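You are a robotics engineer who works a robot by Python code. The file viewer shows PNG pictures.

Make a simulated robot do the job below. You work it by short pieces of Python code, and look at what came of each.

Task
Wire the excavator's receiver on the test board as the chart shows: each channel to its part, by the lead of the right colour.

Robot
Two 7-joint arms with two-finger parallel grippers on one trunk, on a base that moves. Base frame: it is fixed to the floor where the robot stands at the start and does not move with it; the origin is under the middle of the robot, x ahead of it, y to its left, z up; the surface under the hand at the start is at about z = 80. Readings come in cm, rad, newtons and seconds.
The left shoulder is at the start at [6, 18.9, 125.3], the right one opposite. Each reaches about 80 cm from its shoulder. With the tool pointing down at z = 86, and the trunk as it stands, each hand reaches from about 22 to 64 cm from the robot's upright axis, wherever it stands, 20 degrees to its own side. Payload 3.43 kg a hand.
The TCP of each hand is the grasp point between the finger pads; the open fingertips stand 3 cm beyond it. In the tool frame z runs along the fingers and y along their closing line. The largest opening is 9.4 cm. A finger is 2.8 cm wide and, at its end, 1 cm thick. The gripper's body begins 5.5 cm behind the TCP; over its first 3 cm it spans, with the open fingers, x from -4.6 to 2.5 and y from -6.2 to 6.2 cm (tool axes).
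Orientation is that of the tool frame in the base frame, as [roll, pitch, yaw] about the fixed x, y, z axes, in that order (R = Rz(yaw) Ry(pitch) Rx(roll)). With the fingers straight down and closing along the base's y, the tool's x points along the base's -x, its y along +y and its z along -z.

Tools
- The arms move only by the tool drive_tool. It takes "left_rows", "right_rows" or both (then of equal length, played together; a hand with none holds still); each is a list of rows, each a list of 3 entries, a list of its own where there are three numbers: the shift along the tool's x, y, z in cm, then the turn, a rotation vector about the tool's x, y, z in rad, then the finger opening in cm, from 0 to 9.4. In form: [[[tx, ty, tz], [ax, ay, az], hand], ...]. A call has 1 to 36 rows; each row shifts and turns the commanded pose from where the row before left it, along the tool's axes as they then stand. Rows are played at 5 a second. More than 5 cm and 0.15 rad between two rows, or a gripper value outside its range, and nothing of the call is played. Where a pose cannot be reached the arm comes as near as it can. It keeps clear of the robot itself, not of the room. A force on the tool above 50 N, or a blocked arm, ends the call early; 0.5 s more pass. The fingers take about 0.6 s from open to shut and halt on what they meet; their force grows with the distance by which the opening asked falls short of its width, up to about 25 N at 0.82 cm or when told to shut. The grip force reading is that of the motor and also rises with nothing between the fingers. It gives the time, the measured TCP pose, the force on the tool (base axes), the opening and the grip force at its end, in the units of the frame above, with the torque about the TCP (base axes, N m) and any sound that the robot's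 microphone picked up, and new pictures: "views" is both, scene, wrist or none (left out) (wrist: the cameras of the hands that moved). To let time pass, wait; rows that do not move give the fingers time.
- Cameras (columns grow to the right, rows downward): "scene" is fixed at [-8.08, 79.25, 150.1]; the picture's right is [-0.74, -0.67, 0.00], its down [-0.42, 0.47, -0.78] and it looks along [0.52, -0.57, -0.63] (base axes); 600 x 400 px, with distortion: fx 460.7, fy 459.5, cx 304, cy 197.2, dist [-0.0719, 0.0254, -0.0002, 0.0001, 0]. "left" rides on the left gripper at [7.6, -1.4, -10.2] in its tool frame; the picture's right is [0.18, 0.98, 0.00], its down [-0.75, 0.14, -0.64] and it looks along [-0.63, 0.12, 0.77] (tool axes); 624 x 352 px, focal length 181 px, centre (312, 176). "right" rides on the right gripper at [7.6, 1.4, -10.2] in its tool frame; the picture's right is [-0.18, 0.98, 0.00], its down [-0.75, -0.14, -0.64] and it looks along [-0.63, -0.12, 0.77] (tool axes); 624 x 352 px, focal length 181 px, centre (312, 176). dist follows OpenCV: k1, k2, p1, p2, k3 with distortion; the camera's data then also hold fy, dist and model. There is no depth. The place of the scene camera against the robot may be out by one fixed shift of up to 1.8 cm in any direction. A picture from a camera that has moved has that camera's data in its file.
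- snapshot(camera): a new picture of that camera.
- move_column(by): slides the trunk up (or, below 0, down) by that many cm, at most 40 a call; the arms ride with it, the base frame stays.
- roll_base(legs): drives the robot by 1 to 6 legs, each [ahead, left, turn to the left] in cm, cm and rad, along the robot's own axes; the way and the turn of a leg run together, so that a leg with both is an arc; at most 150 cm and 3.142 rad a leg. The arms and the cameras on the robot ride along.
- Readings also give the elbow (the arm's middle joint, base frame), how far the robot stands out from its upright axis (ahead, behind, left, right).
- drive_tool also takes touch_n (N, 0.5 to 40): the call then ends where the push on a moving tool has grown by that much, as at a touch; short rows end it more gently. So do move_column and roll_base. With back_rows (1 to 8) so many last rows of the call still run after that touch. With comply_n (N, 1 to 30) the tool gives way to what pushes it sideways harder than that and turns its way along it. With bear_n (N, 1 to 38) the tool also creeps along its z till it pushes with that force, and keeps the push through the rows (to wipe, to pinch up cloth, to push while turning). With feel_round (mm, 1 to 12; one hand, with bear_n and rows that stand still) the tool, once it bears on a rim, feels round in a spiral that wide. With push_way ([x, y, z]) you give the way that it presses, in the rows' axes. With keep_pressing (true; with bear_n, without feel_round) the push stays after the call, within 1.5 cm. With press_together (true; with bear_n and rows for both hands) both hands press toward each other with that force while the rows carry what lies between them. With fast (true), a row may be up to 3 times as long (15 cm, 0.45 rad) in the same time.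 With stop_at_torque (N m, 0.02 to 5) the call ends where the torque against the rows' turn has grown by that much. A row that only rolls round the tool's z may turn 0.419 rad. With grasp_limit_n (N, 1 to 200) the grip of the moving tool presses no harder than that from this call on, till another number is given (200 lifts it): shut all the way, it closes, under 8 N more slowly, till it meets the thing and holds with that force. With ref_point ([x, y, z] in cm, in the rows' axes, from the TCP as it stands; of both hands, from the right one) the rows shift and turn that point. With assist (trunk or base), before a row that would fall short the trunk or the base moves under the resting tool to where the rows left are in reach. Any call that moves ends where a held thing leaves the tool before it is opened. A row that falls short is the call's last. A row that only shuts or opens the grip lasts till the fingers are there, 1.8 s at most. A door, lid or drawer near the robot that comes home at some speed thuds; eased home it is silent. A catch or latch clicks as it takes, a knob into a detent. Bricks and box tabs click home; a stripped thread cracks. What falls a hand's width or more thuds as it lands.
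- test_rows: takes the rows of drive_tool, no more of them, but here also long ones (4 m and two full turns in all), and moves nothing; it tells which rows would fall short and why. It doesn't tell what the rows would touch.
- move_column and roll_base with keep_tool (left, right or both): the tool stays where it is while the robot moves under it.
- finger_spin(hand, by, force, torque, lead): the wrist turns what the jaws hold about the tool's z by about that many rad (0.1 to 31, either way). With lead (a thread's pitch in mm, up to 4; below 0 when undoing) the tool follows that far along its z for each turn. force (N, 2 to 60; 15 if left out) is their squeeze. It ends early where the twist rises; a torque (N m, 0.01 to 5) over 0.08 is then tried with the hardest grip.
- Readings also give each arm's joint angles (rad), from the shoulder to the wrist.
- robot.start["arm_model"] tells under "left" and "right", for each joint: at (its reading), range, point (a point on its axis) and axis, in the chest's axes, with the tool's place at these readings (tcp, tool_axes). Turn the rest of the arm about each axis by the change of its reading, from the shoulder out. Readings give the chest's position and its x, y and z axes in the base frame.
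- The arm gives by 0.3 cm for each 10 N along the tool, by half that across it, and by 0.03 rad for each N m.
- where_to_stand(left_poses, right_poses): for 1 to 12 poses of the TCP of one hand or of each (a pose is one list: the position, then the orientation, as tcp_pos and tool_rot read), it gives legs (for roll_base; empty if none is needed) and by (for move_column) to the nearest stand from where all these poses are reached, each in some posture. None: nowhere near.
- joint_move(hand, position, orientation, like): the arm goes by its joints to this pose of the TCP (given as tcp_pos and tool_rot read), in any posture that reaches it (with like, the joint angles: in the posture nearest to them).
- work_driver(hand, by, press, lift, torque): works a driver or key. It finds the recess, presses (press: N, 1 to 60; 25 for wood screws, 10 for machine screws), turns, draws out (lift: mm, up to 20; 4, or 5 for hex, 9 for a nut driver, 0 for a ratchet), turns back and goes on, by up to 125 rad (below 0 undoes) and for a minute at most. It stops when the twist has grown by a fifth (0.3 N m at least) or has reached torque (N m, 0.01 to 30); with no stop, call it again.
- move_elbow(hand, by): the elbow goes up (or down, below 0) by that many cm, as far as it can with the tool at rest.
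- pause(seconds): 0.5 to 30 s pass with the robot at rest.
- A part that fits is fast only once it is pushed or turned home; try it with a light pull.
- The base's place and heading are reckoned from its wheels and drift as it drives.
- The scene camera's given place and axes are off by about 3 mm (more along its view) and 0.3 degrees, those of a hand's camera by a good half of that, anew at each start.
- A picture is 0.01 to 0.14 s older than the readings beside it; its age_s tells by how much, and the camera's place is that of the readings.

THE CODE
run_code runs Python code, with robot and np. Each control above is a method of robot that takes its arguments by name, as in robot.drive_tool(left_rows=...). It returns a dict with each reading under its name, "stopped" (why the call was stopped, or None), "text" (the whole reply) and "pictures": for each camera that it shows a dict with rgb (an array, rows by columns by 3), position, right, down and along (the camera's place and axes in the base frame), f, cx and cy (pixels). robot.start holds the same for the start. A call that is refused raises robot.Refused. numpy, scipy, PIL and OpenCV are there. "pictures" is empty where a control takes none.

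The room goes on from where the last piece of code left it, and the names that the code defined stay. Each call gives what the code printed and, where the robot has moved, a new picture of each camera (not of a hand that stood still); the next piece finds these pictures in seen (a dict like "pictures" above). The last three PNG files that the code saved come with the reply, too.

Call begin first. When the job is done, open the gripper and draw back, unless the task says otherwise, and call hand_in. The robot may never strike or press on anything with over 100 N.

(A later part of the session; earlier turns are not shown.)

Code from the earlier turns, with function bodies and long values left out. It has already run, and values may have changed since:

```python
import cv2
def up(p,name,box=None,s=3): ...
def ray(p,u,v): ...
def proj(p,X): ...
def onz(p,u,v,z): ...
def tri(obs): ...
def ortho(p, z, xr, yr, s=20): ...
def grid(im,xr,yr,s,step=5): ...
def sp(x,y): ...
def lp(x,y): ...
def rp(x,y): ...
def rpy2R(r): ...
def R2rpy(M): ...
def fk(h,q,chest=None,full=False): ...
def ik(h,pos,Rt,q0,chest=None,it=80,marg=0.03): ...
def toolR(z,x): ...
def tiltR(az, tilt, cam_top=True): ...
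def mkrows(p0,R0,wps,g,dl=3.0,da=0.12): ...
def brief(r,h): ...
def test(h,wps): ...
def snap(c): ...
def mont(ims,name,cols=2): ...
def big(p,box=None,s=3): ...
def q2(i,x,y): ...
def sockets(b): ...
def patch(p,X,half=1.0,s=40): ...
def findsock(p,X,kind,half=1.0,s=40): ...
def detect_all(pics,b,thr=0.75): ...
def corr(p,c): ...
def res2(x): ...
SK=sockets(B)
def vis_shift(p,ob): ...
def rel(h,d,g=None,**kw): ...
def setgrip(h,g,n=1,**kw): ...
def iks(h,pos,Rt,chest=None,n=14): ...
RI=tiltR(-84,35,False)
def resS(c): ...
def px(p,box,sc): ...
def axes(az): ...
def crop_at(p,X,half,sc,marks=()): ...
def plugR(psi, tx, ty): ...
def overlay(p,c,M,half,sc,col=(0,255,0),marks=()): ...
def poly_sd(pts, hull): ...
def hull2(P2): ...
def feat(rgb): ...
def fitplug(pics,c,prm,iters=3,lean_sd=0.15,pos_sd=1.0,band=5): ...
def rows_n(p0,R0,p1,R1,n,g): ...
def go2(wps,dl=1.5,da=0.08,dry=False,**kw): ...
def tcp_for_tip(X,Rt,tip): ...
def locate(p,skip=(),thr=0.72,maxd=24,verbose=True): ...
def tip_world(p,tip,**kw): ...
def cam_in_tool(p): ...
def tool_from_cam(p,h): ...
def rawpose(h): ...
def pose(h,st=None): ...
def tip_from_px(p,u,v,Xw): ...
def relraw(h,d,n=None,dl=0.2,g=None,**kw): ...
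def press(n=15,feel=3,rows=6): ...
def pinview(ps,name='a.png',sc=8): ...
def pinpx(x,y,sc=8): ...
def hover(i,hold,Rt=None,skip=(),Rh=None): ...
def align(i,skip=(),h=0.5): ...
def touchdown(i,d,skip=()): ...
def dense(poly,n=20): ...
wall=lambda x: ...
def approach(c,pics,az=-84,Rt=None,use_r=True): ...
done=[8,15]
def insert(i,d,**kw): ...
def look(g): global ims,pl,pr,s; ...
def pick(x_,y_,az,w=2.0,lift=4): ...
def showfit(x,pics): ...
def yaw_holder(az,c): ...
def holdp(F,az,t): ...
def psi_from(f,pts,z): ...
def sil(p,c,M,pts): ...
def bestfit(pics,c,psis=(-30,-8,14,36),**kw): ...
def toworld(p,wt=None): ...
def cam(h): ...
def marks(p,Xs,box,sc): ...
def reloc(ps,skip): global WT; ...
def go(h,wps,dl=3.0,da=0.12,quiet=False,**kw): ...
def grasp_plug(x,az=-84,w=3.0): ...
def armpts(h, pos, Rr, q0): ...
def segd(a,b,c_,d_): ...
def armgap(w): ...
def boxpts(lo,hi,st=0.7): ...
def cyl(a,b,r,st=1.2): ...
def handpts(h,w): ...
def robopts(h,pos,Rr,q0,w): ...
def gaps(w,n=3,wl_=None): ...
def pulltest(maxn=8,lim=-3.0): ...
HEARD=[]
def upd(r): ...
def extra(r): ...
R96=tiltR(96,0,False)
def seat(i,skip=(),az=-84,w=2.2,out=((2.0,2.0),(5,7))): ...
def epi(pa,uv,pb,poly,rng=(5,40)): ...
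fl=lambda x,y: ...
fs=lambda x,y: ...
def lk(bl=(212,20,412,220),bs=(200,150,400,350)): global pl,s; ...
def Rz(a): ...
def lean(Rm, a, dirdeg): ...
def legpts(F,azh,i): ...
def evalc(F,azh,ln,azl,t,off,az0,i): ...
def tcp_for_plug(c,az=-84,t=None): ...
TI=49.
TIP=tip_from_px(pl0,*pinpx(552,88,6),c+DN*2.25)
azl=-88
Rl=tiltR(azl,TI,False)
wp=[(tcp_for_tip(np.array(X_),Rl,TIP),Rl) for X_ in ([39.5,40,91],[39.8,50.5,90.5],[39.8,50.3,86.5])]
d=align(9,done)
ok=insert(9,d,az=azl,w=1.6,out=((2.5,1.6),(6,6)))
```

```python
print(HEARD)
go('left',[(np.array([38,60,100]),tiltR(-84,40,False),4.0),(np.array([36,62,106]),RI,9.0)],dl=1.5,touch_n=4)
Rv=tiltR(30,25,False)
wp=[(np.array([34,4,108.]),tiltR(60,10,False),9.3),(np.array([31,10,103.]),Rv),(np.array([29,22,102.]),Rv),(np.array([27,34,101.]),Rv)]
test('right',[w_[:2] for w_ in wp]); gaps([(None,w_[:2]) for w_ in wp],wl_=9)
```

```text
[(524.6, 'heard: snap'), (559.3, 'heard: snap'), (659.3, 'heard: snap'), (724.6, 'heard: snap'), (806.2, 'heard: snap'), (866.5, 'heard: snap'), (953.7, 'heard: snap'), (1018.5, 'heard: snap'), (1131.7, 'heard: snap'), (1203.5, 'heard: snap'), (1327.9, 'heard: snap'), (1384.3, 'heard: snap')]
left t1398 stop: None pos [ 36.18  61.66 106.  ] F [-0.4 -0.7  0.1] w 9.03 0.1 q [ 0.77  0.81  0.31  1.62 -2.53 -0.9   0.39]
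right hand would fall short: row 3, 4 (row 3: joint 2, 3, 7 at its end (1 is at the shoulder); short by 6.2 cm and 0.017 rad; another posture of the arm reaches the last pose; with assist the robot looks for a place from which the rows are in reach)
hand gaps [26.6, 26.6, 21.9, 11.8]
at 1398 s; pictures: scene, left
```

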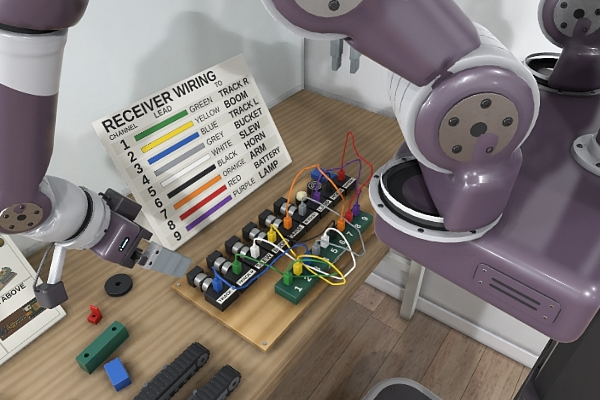

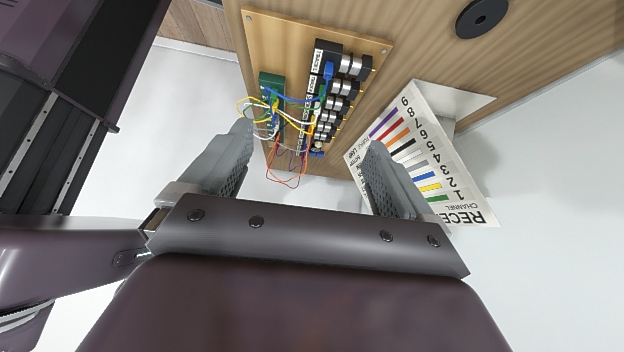

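```python
Rv=tiltR(96,0,False); Rv2=lean(Rv,12,45)
wp=[(np.array([53,14,110.]),Rv,0.5),(np.array([53.5,16,94.]),Rv),(np.array([52.5,27,93.]),Rv),(np.array([51.5,38,94.]),Rv2)]
r=test('right',[w_[:2] for w_ in wp]); gp=gaps([(None,w_[:2]) for w_ in wp],wl_=9)
V=[]
if r['text'].startswith('every') and gp>3:
    go('right',wp[:1],dl=2,quiet=True)
    for w_ in wp[1:]:
        r=go('right',[w_],dl=1.2,touch_n=3)
        if r['stopped']: break
        V.append(cam('right'))
    mont([big(p,(300,0,560,200),3) for p in V],'a.png',2)
```

```text
every row is in reach
hand gaps [26.2, 25.7, 23.2, 19.0]
right t1408 stop: None pos [53.43 15.54 93.99] F [-0.5 -0.1  0.4] w 0.38 0.1 q [-0.17  1.14  0.43  0.96  0.01  0.6  -1.5 ]
right t1413 stop: None pos [52.56 26.8  93.09] F [ 0.2 -0.7 -0.6] w 0.38 0.1 q [-0.4   1.27  0.35  0.83 -0.01  0.69 -1.26]
right t1418 stop: None pos [51.29 37.84 93.99] F [-0.1  0.1  0.3] w 0.38 0.0 q [-0.58  1.25  0.37  0.82  0.09  0.5  -1.17]
at 1418 s; pictures: scene, right, a.png
```

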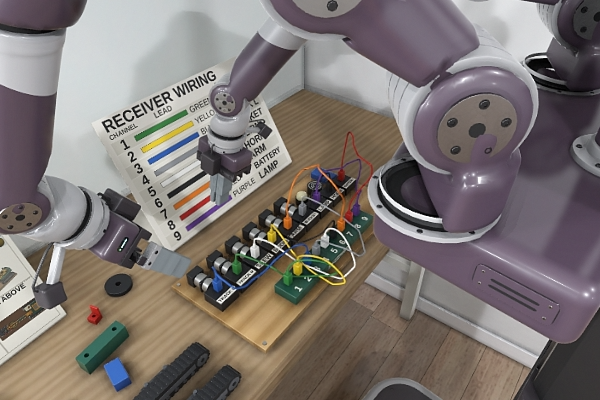

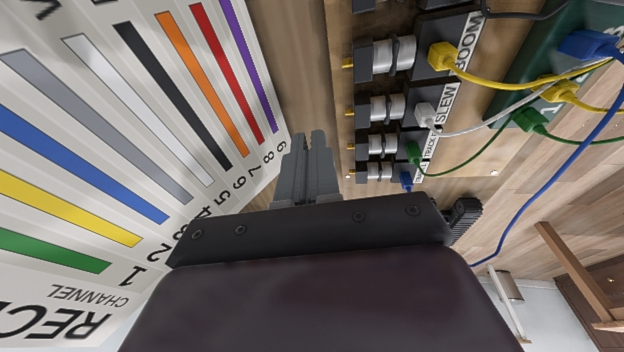

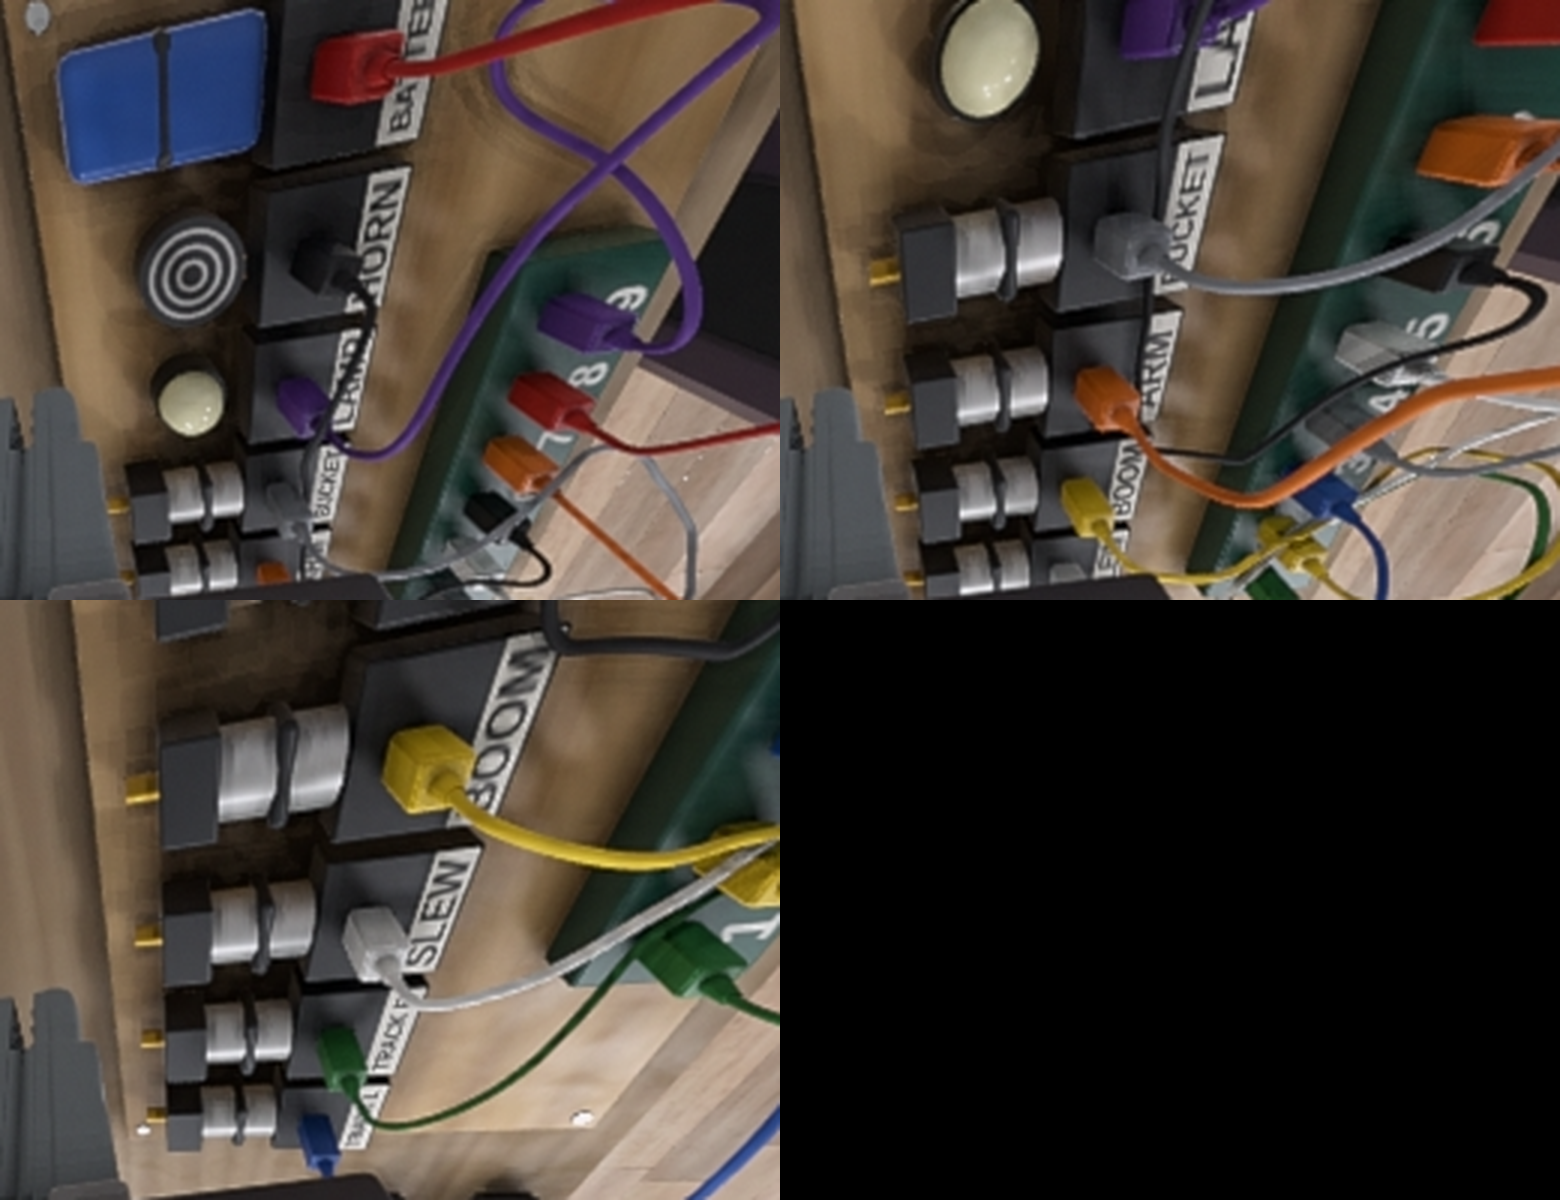

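```python
s=cam('scene')
best={0:2,1:2,2:1,3:1,4:1,5:1,6:1,7:0,8:0,9:2,10:2,11:2,12:1,13:1,14:0,15:0,16:0,17:0}
ov=[]
for i in range(18):
    p=V[best[i]]; c_=SK[i]+[0,0,1.25]
    n_=max(int(round(2.6*p['f']/((c_-p['position'])@p['along']))),10); sc=260/(2*n_)
    im=cv2.resize(overlay(p,c_,plugR(6,0,0),n_,sc)[0],(260,260)); cv2.putText(im,str(i),(4,20),0,0.7,(255,0,255),2); ov.append(im)
mont(ov,'a.png',6)
ov=[]
for i in range(18):
    c_=SK[i]+[0,0,1.25]
    im=cv2.resize(overlay(s,c_,plugR(6,0,0),13,10)[0],(260,260)); cv2.putText(im,str(i),(4,20),0,0.7,(255,0,255),2); ov.append(im)
mont(ov,'b.png',6)
```

```text
at 1418 s; pictures: a.png, b.png
```

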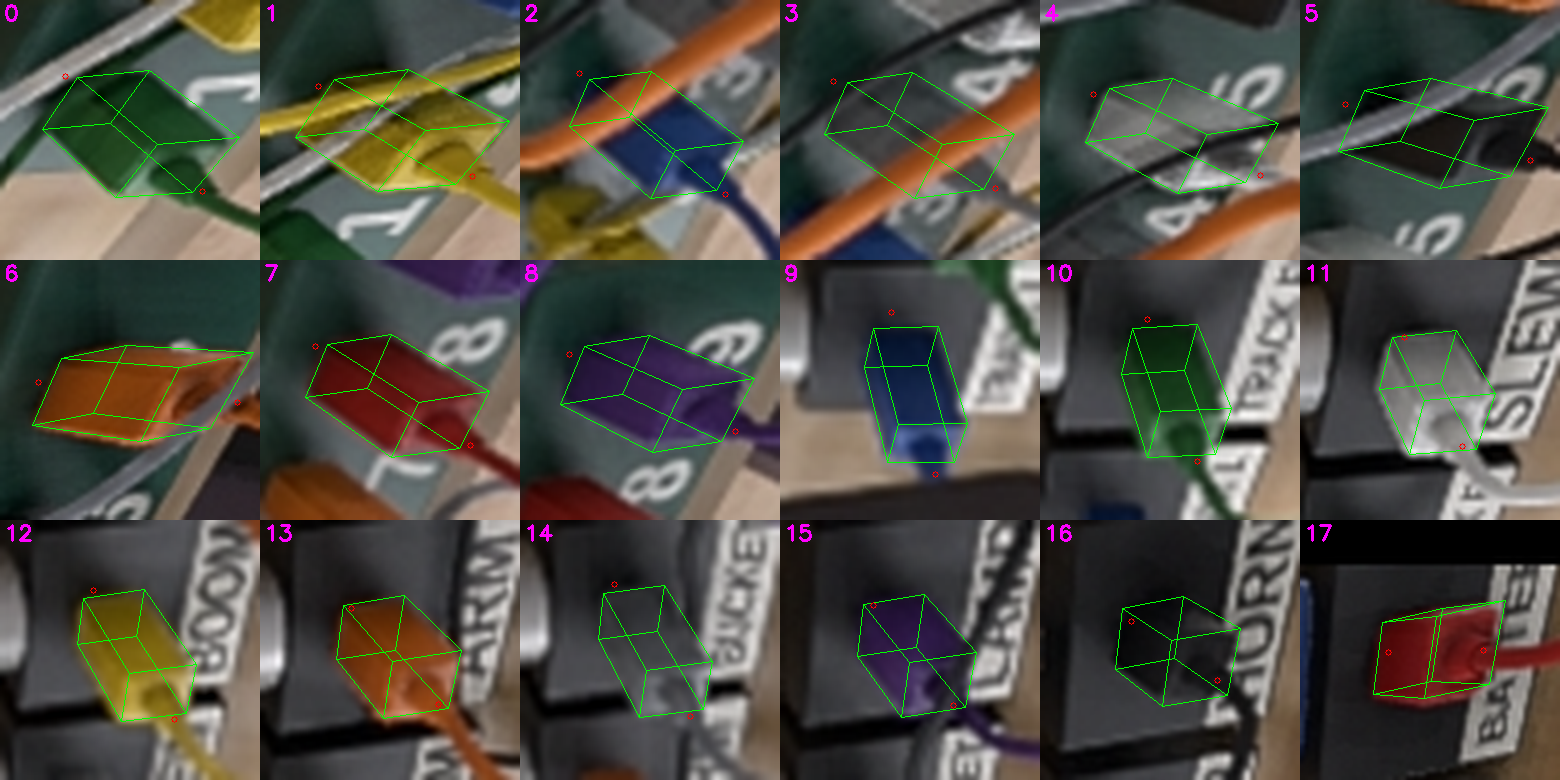

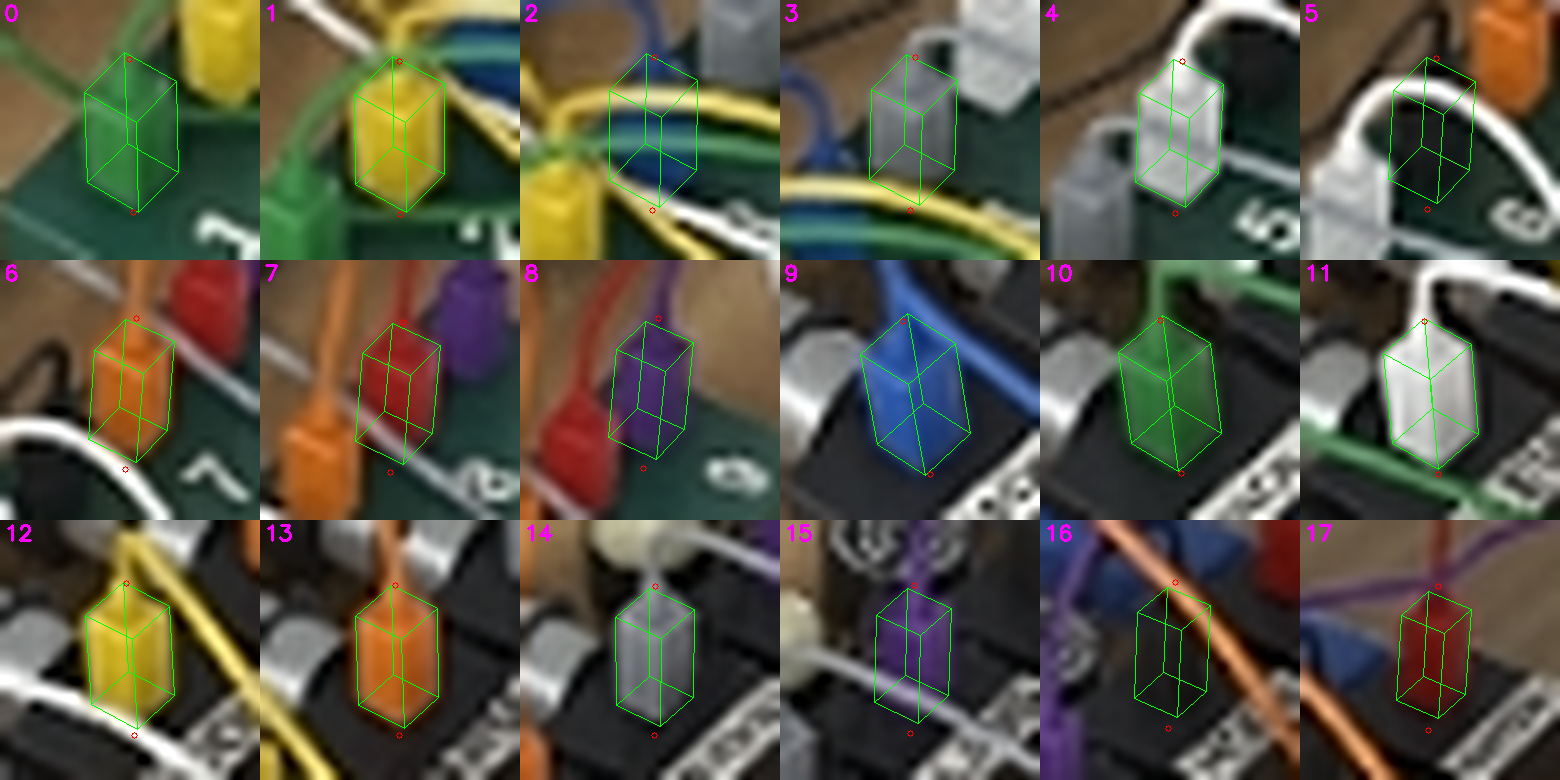

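```python
go('right',[(np.array([51.5,36,100.]),Rv2),(np.array([50,24,111.]),Rv),(np.array([44,-4,115.]),R96,9.3)],dl=1.5,touch_n=4)
go('left',[(np.array([34,64,112]),RI,9.3)],dl=1.5,touch_n=4)
upd(robot.pause(seconds=8)); print(HEARD[-3:])
s=cam('scene'); s0=robot.start['pictures']['scene']
mont([cv2.resize(s0['rgb'],None,fx=1.33,fy=1.33),cv2.resize(s['rgb'],None,fx=1.33,fy=1.33)],'a.png',2)
mont([big(s,(170,120,400,360),4)],'b.png',1)
```

```text
right t1439 stop: None pos [ 43.85  -4.5  114.79] F [ 0.2 -0.2  0. ] w 9.25 0.1 q [ 0.3   0.35  0.54  1.57  0.    0.68 -1.97]
left t1442 stop: None pos [ 34.34  63.68 111.78] F [-0.5 -0.3  0.2] w 9.03 0.1 q [ 0.84  0.68  0.27  1.69 -2.62 -1.01  0.44]
[(1203.5, 'heard: snap'), (1327.9, 'heard: snap'), (1384.3, 'heard: snap')]
at 1450 s; pictures: scene, right, left, a.png, b.png
```

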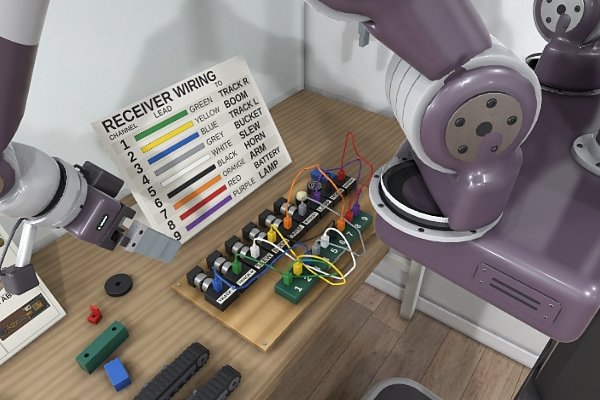

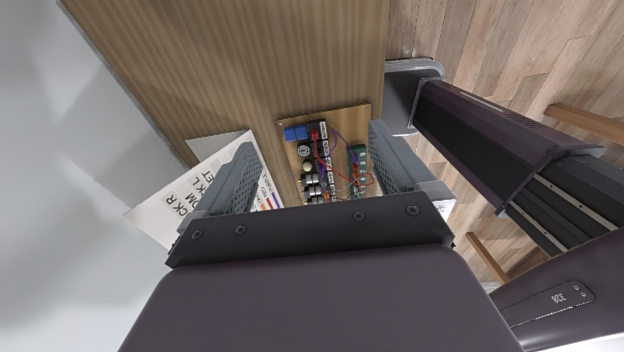

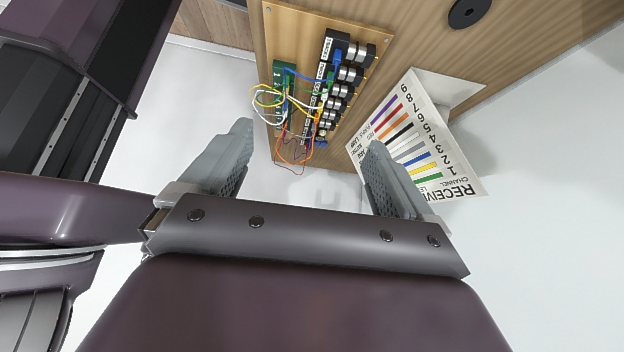

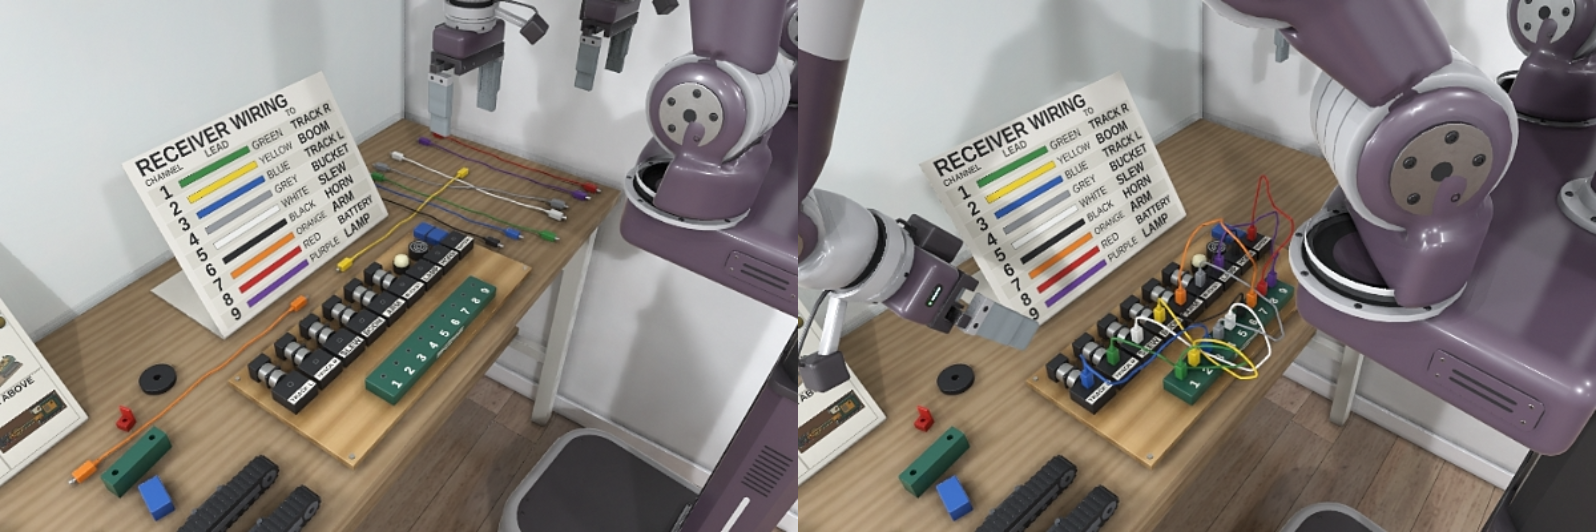

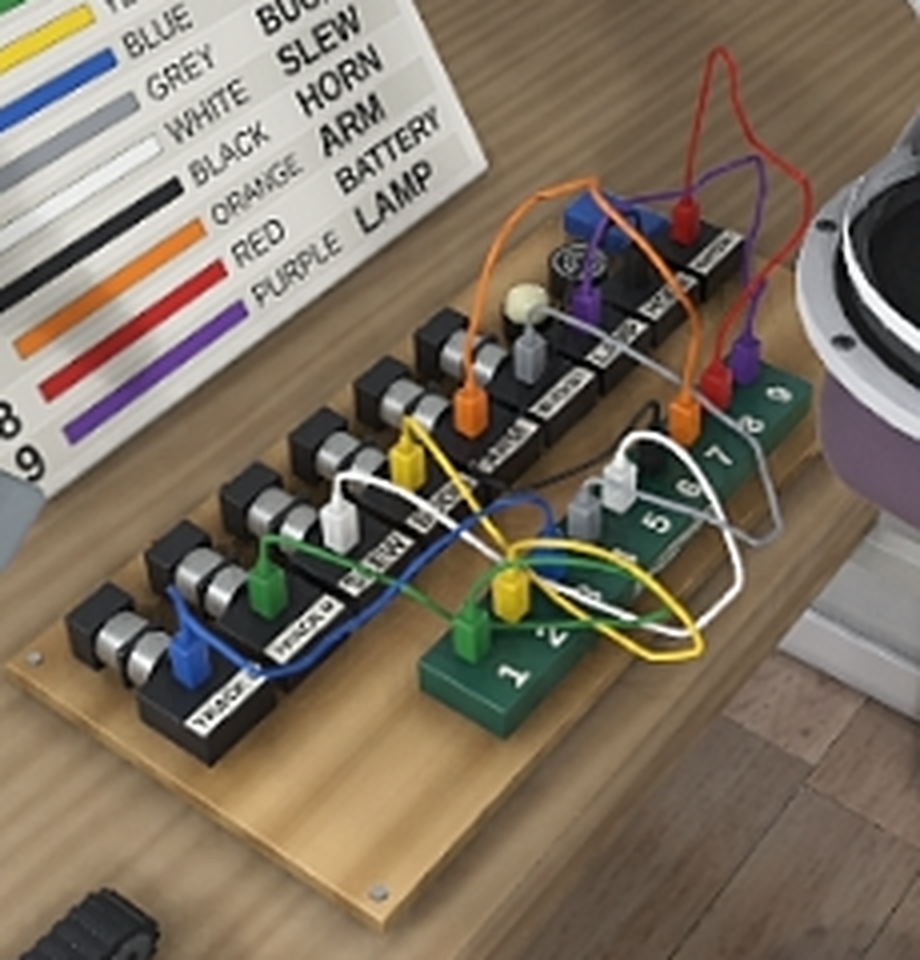

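Request:
hand_in()

```text
Handed in.
```

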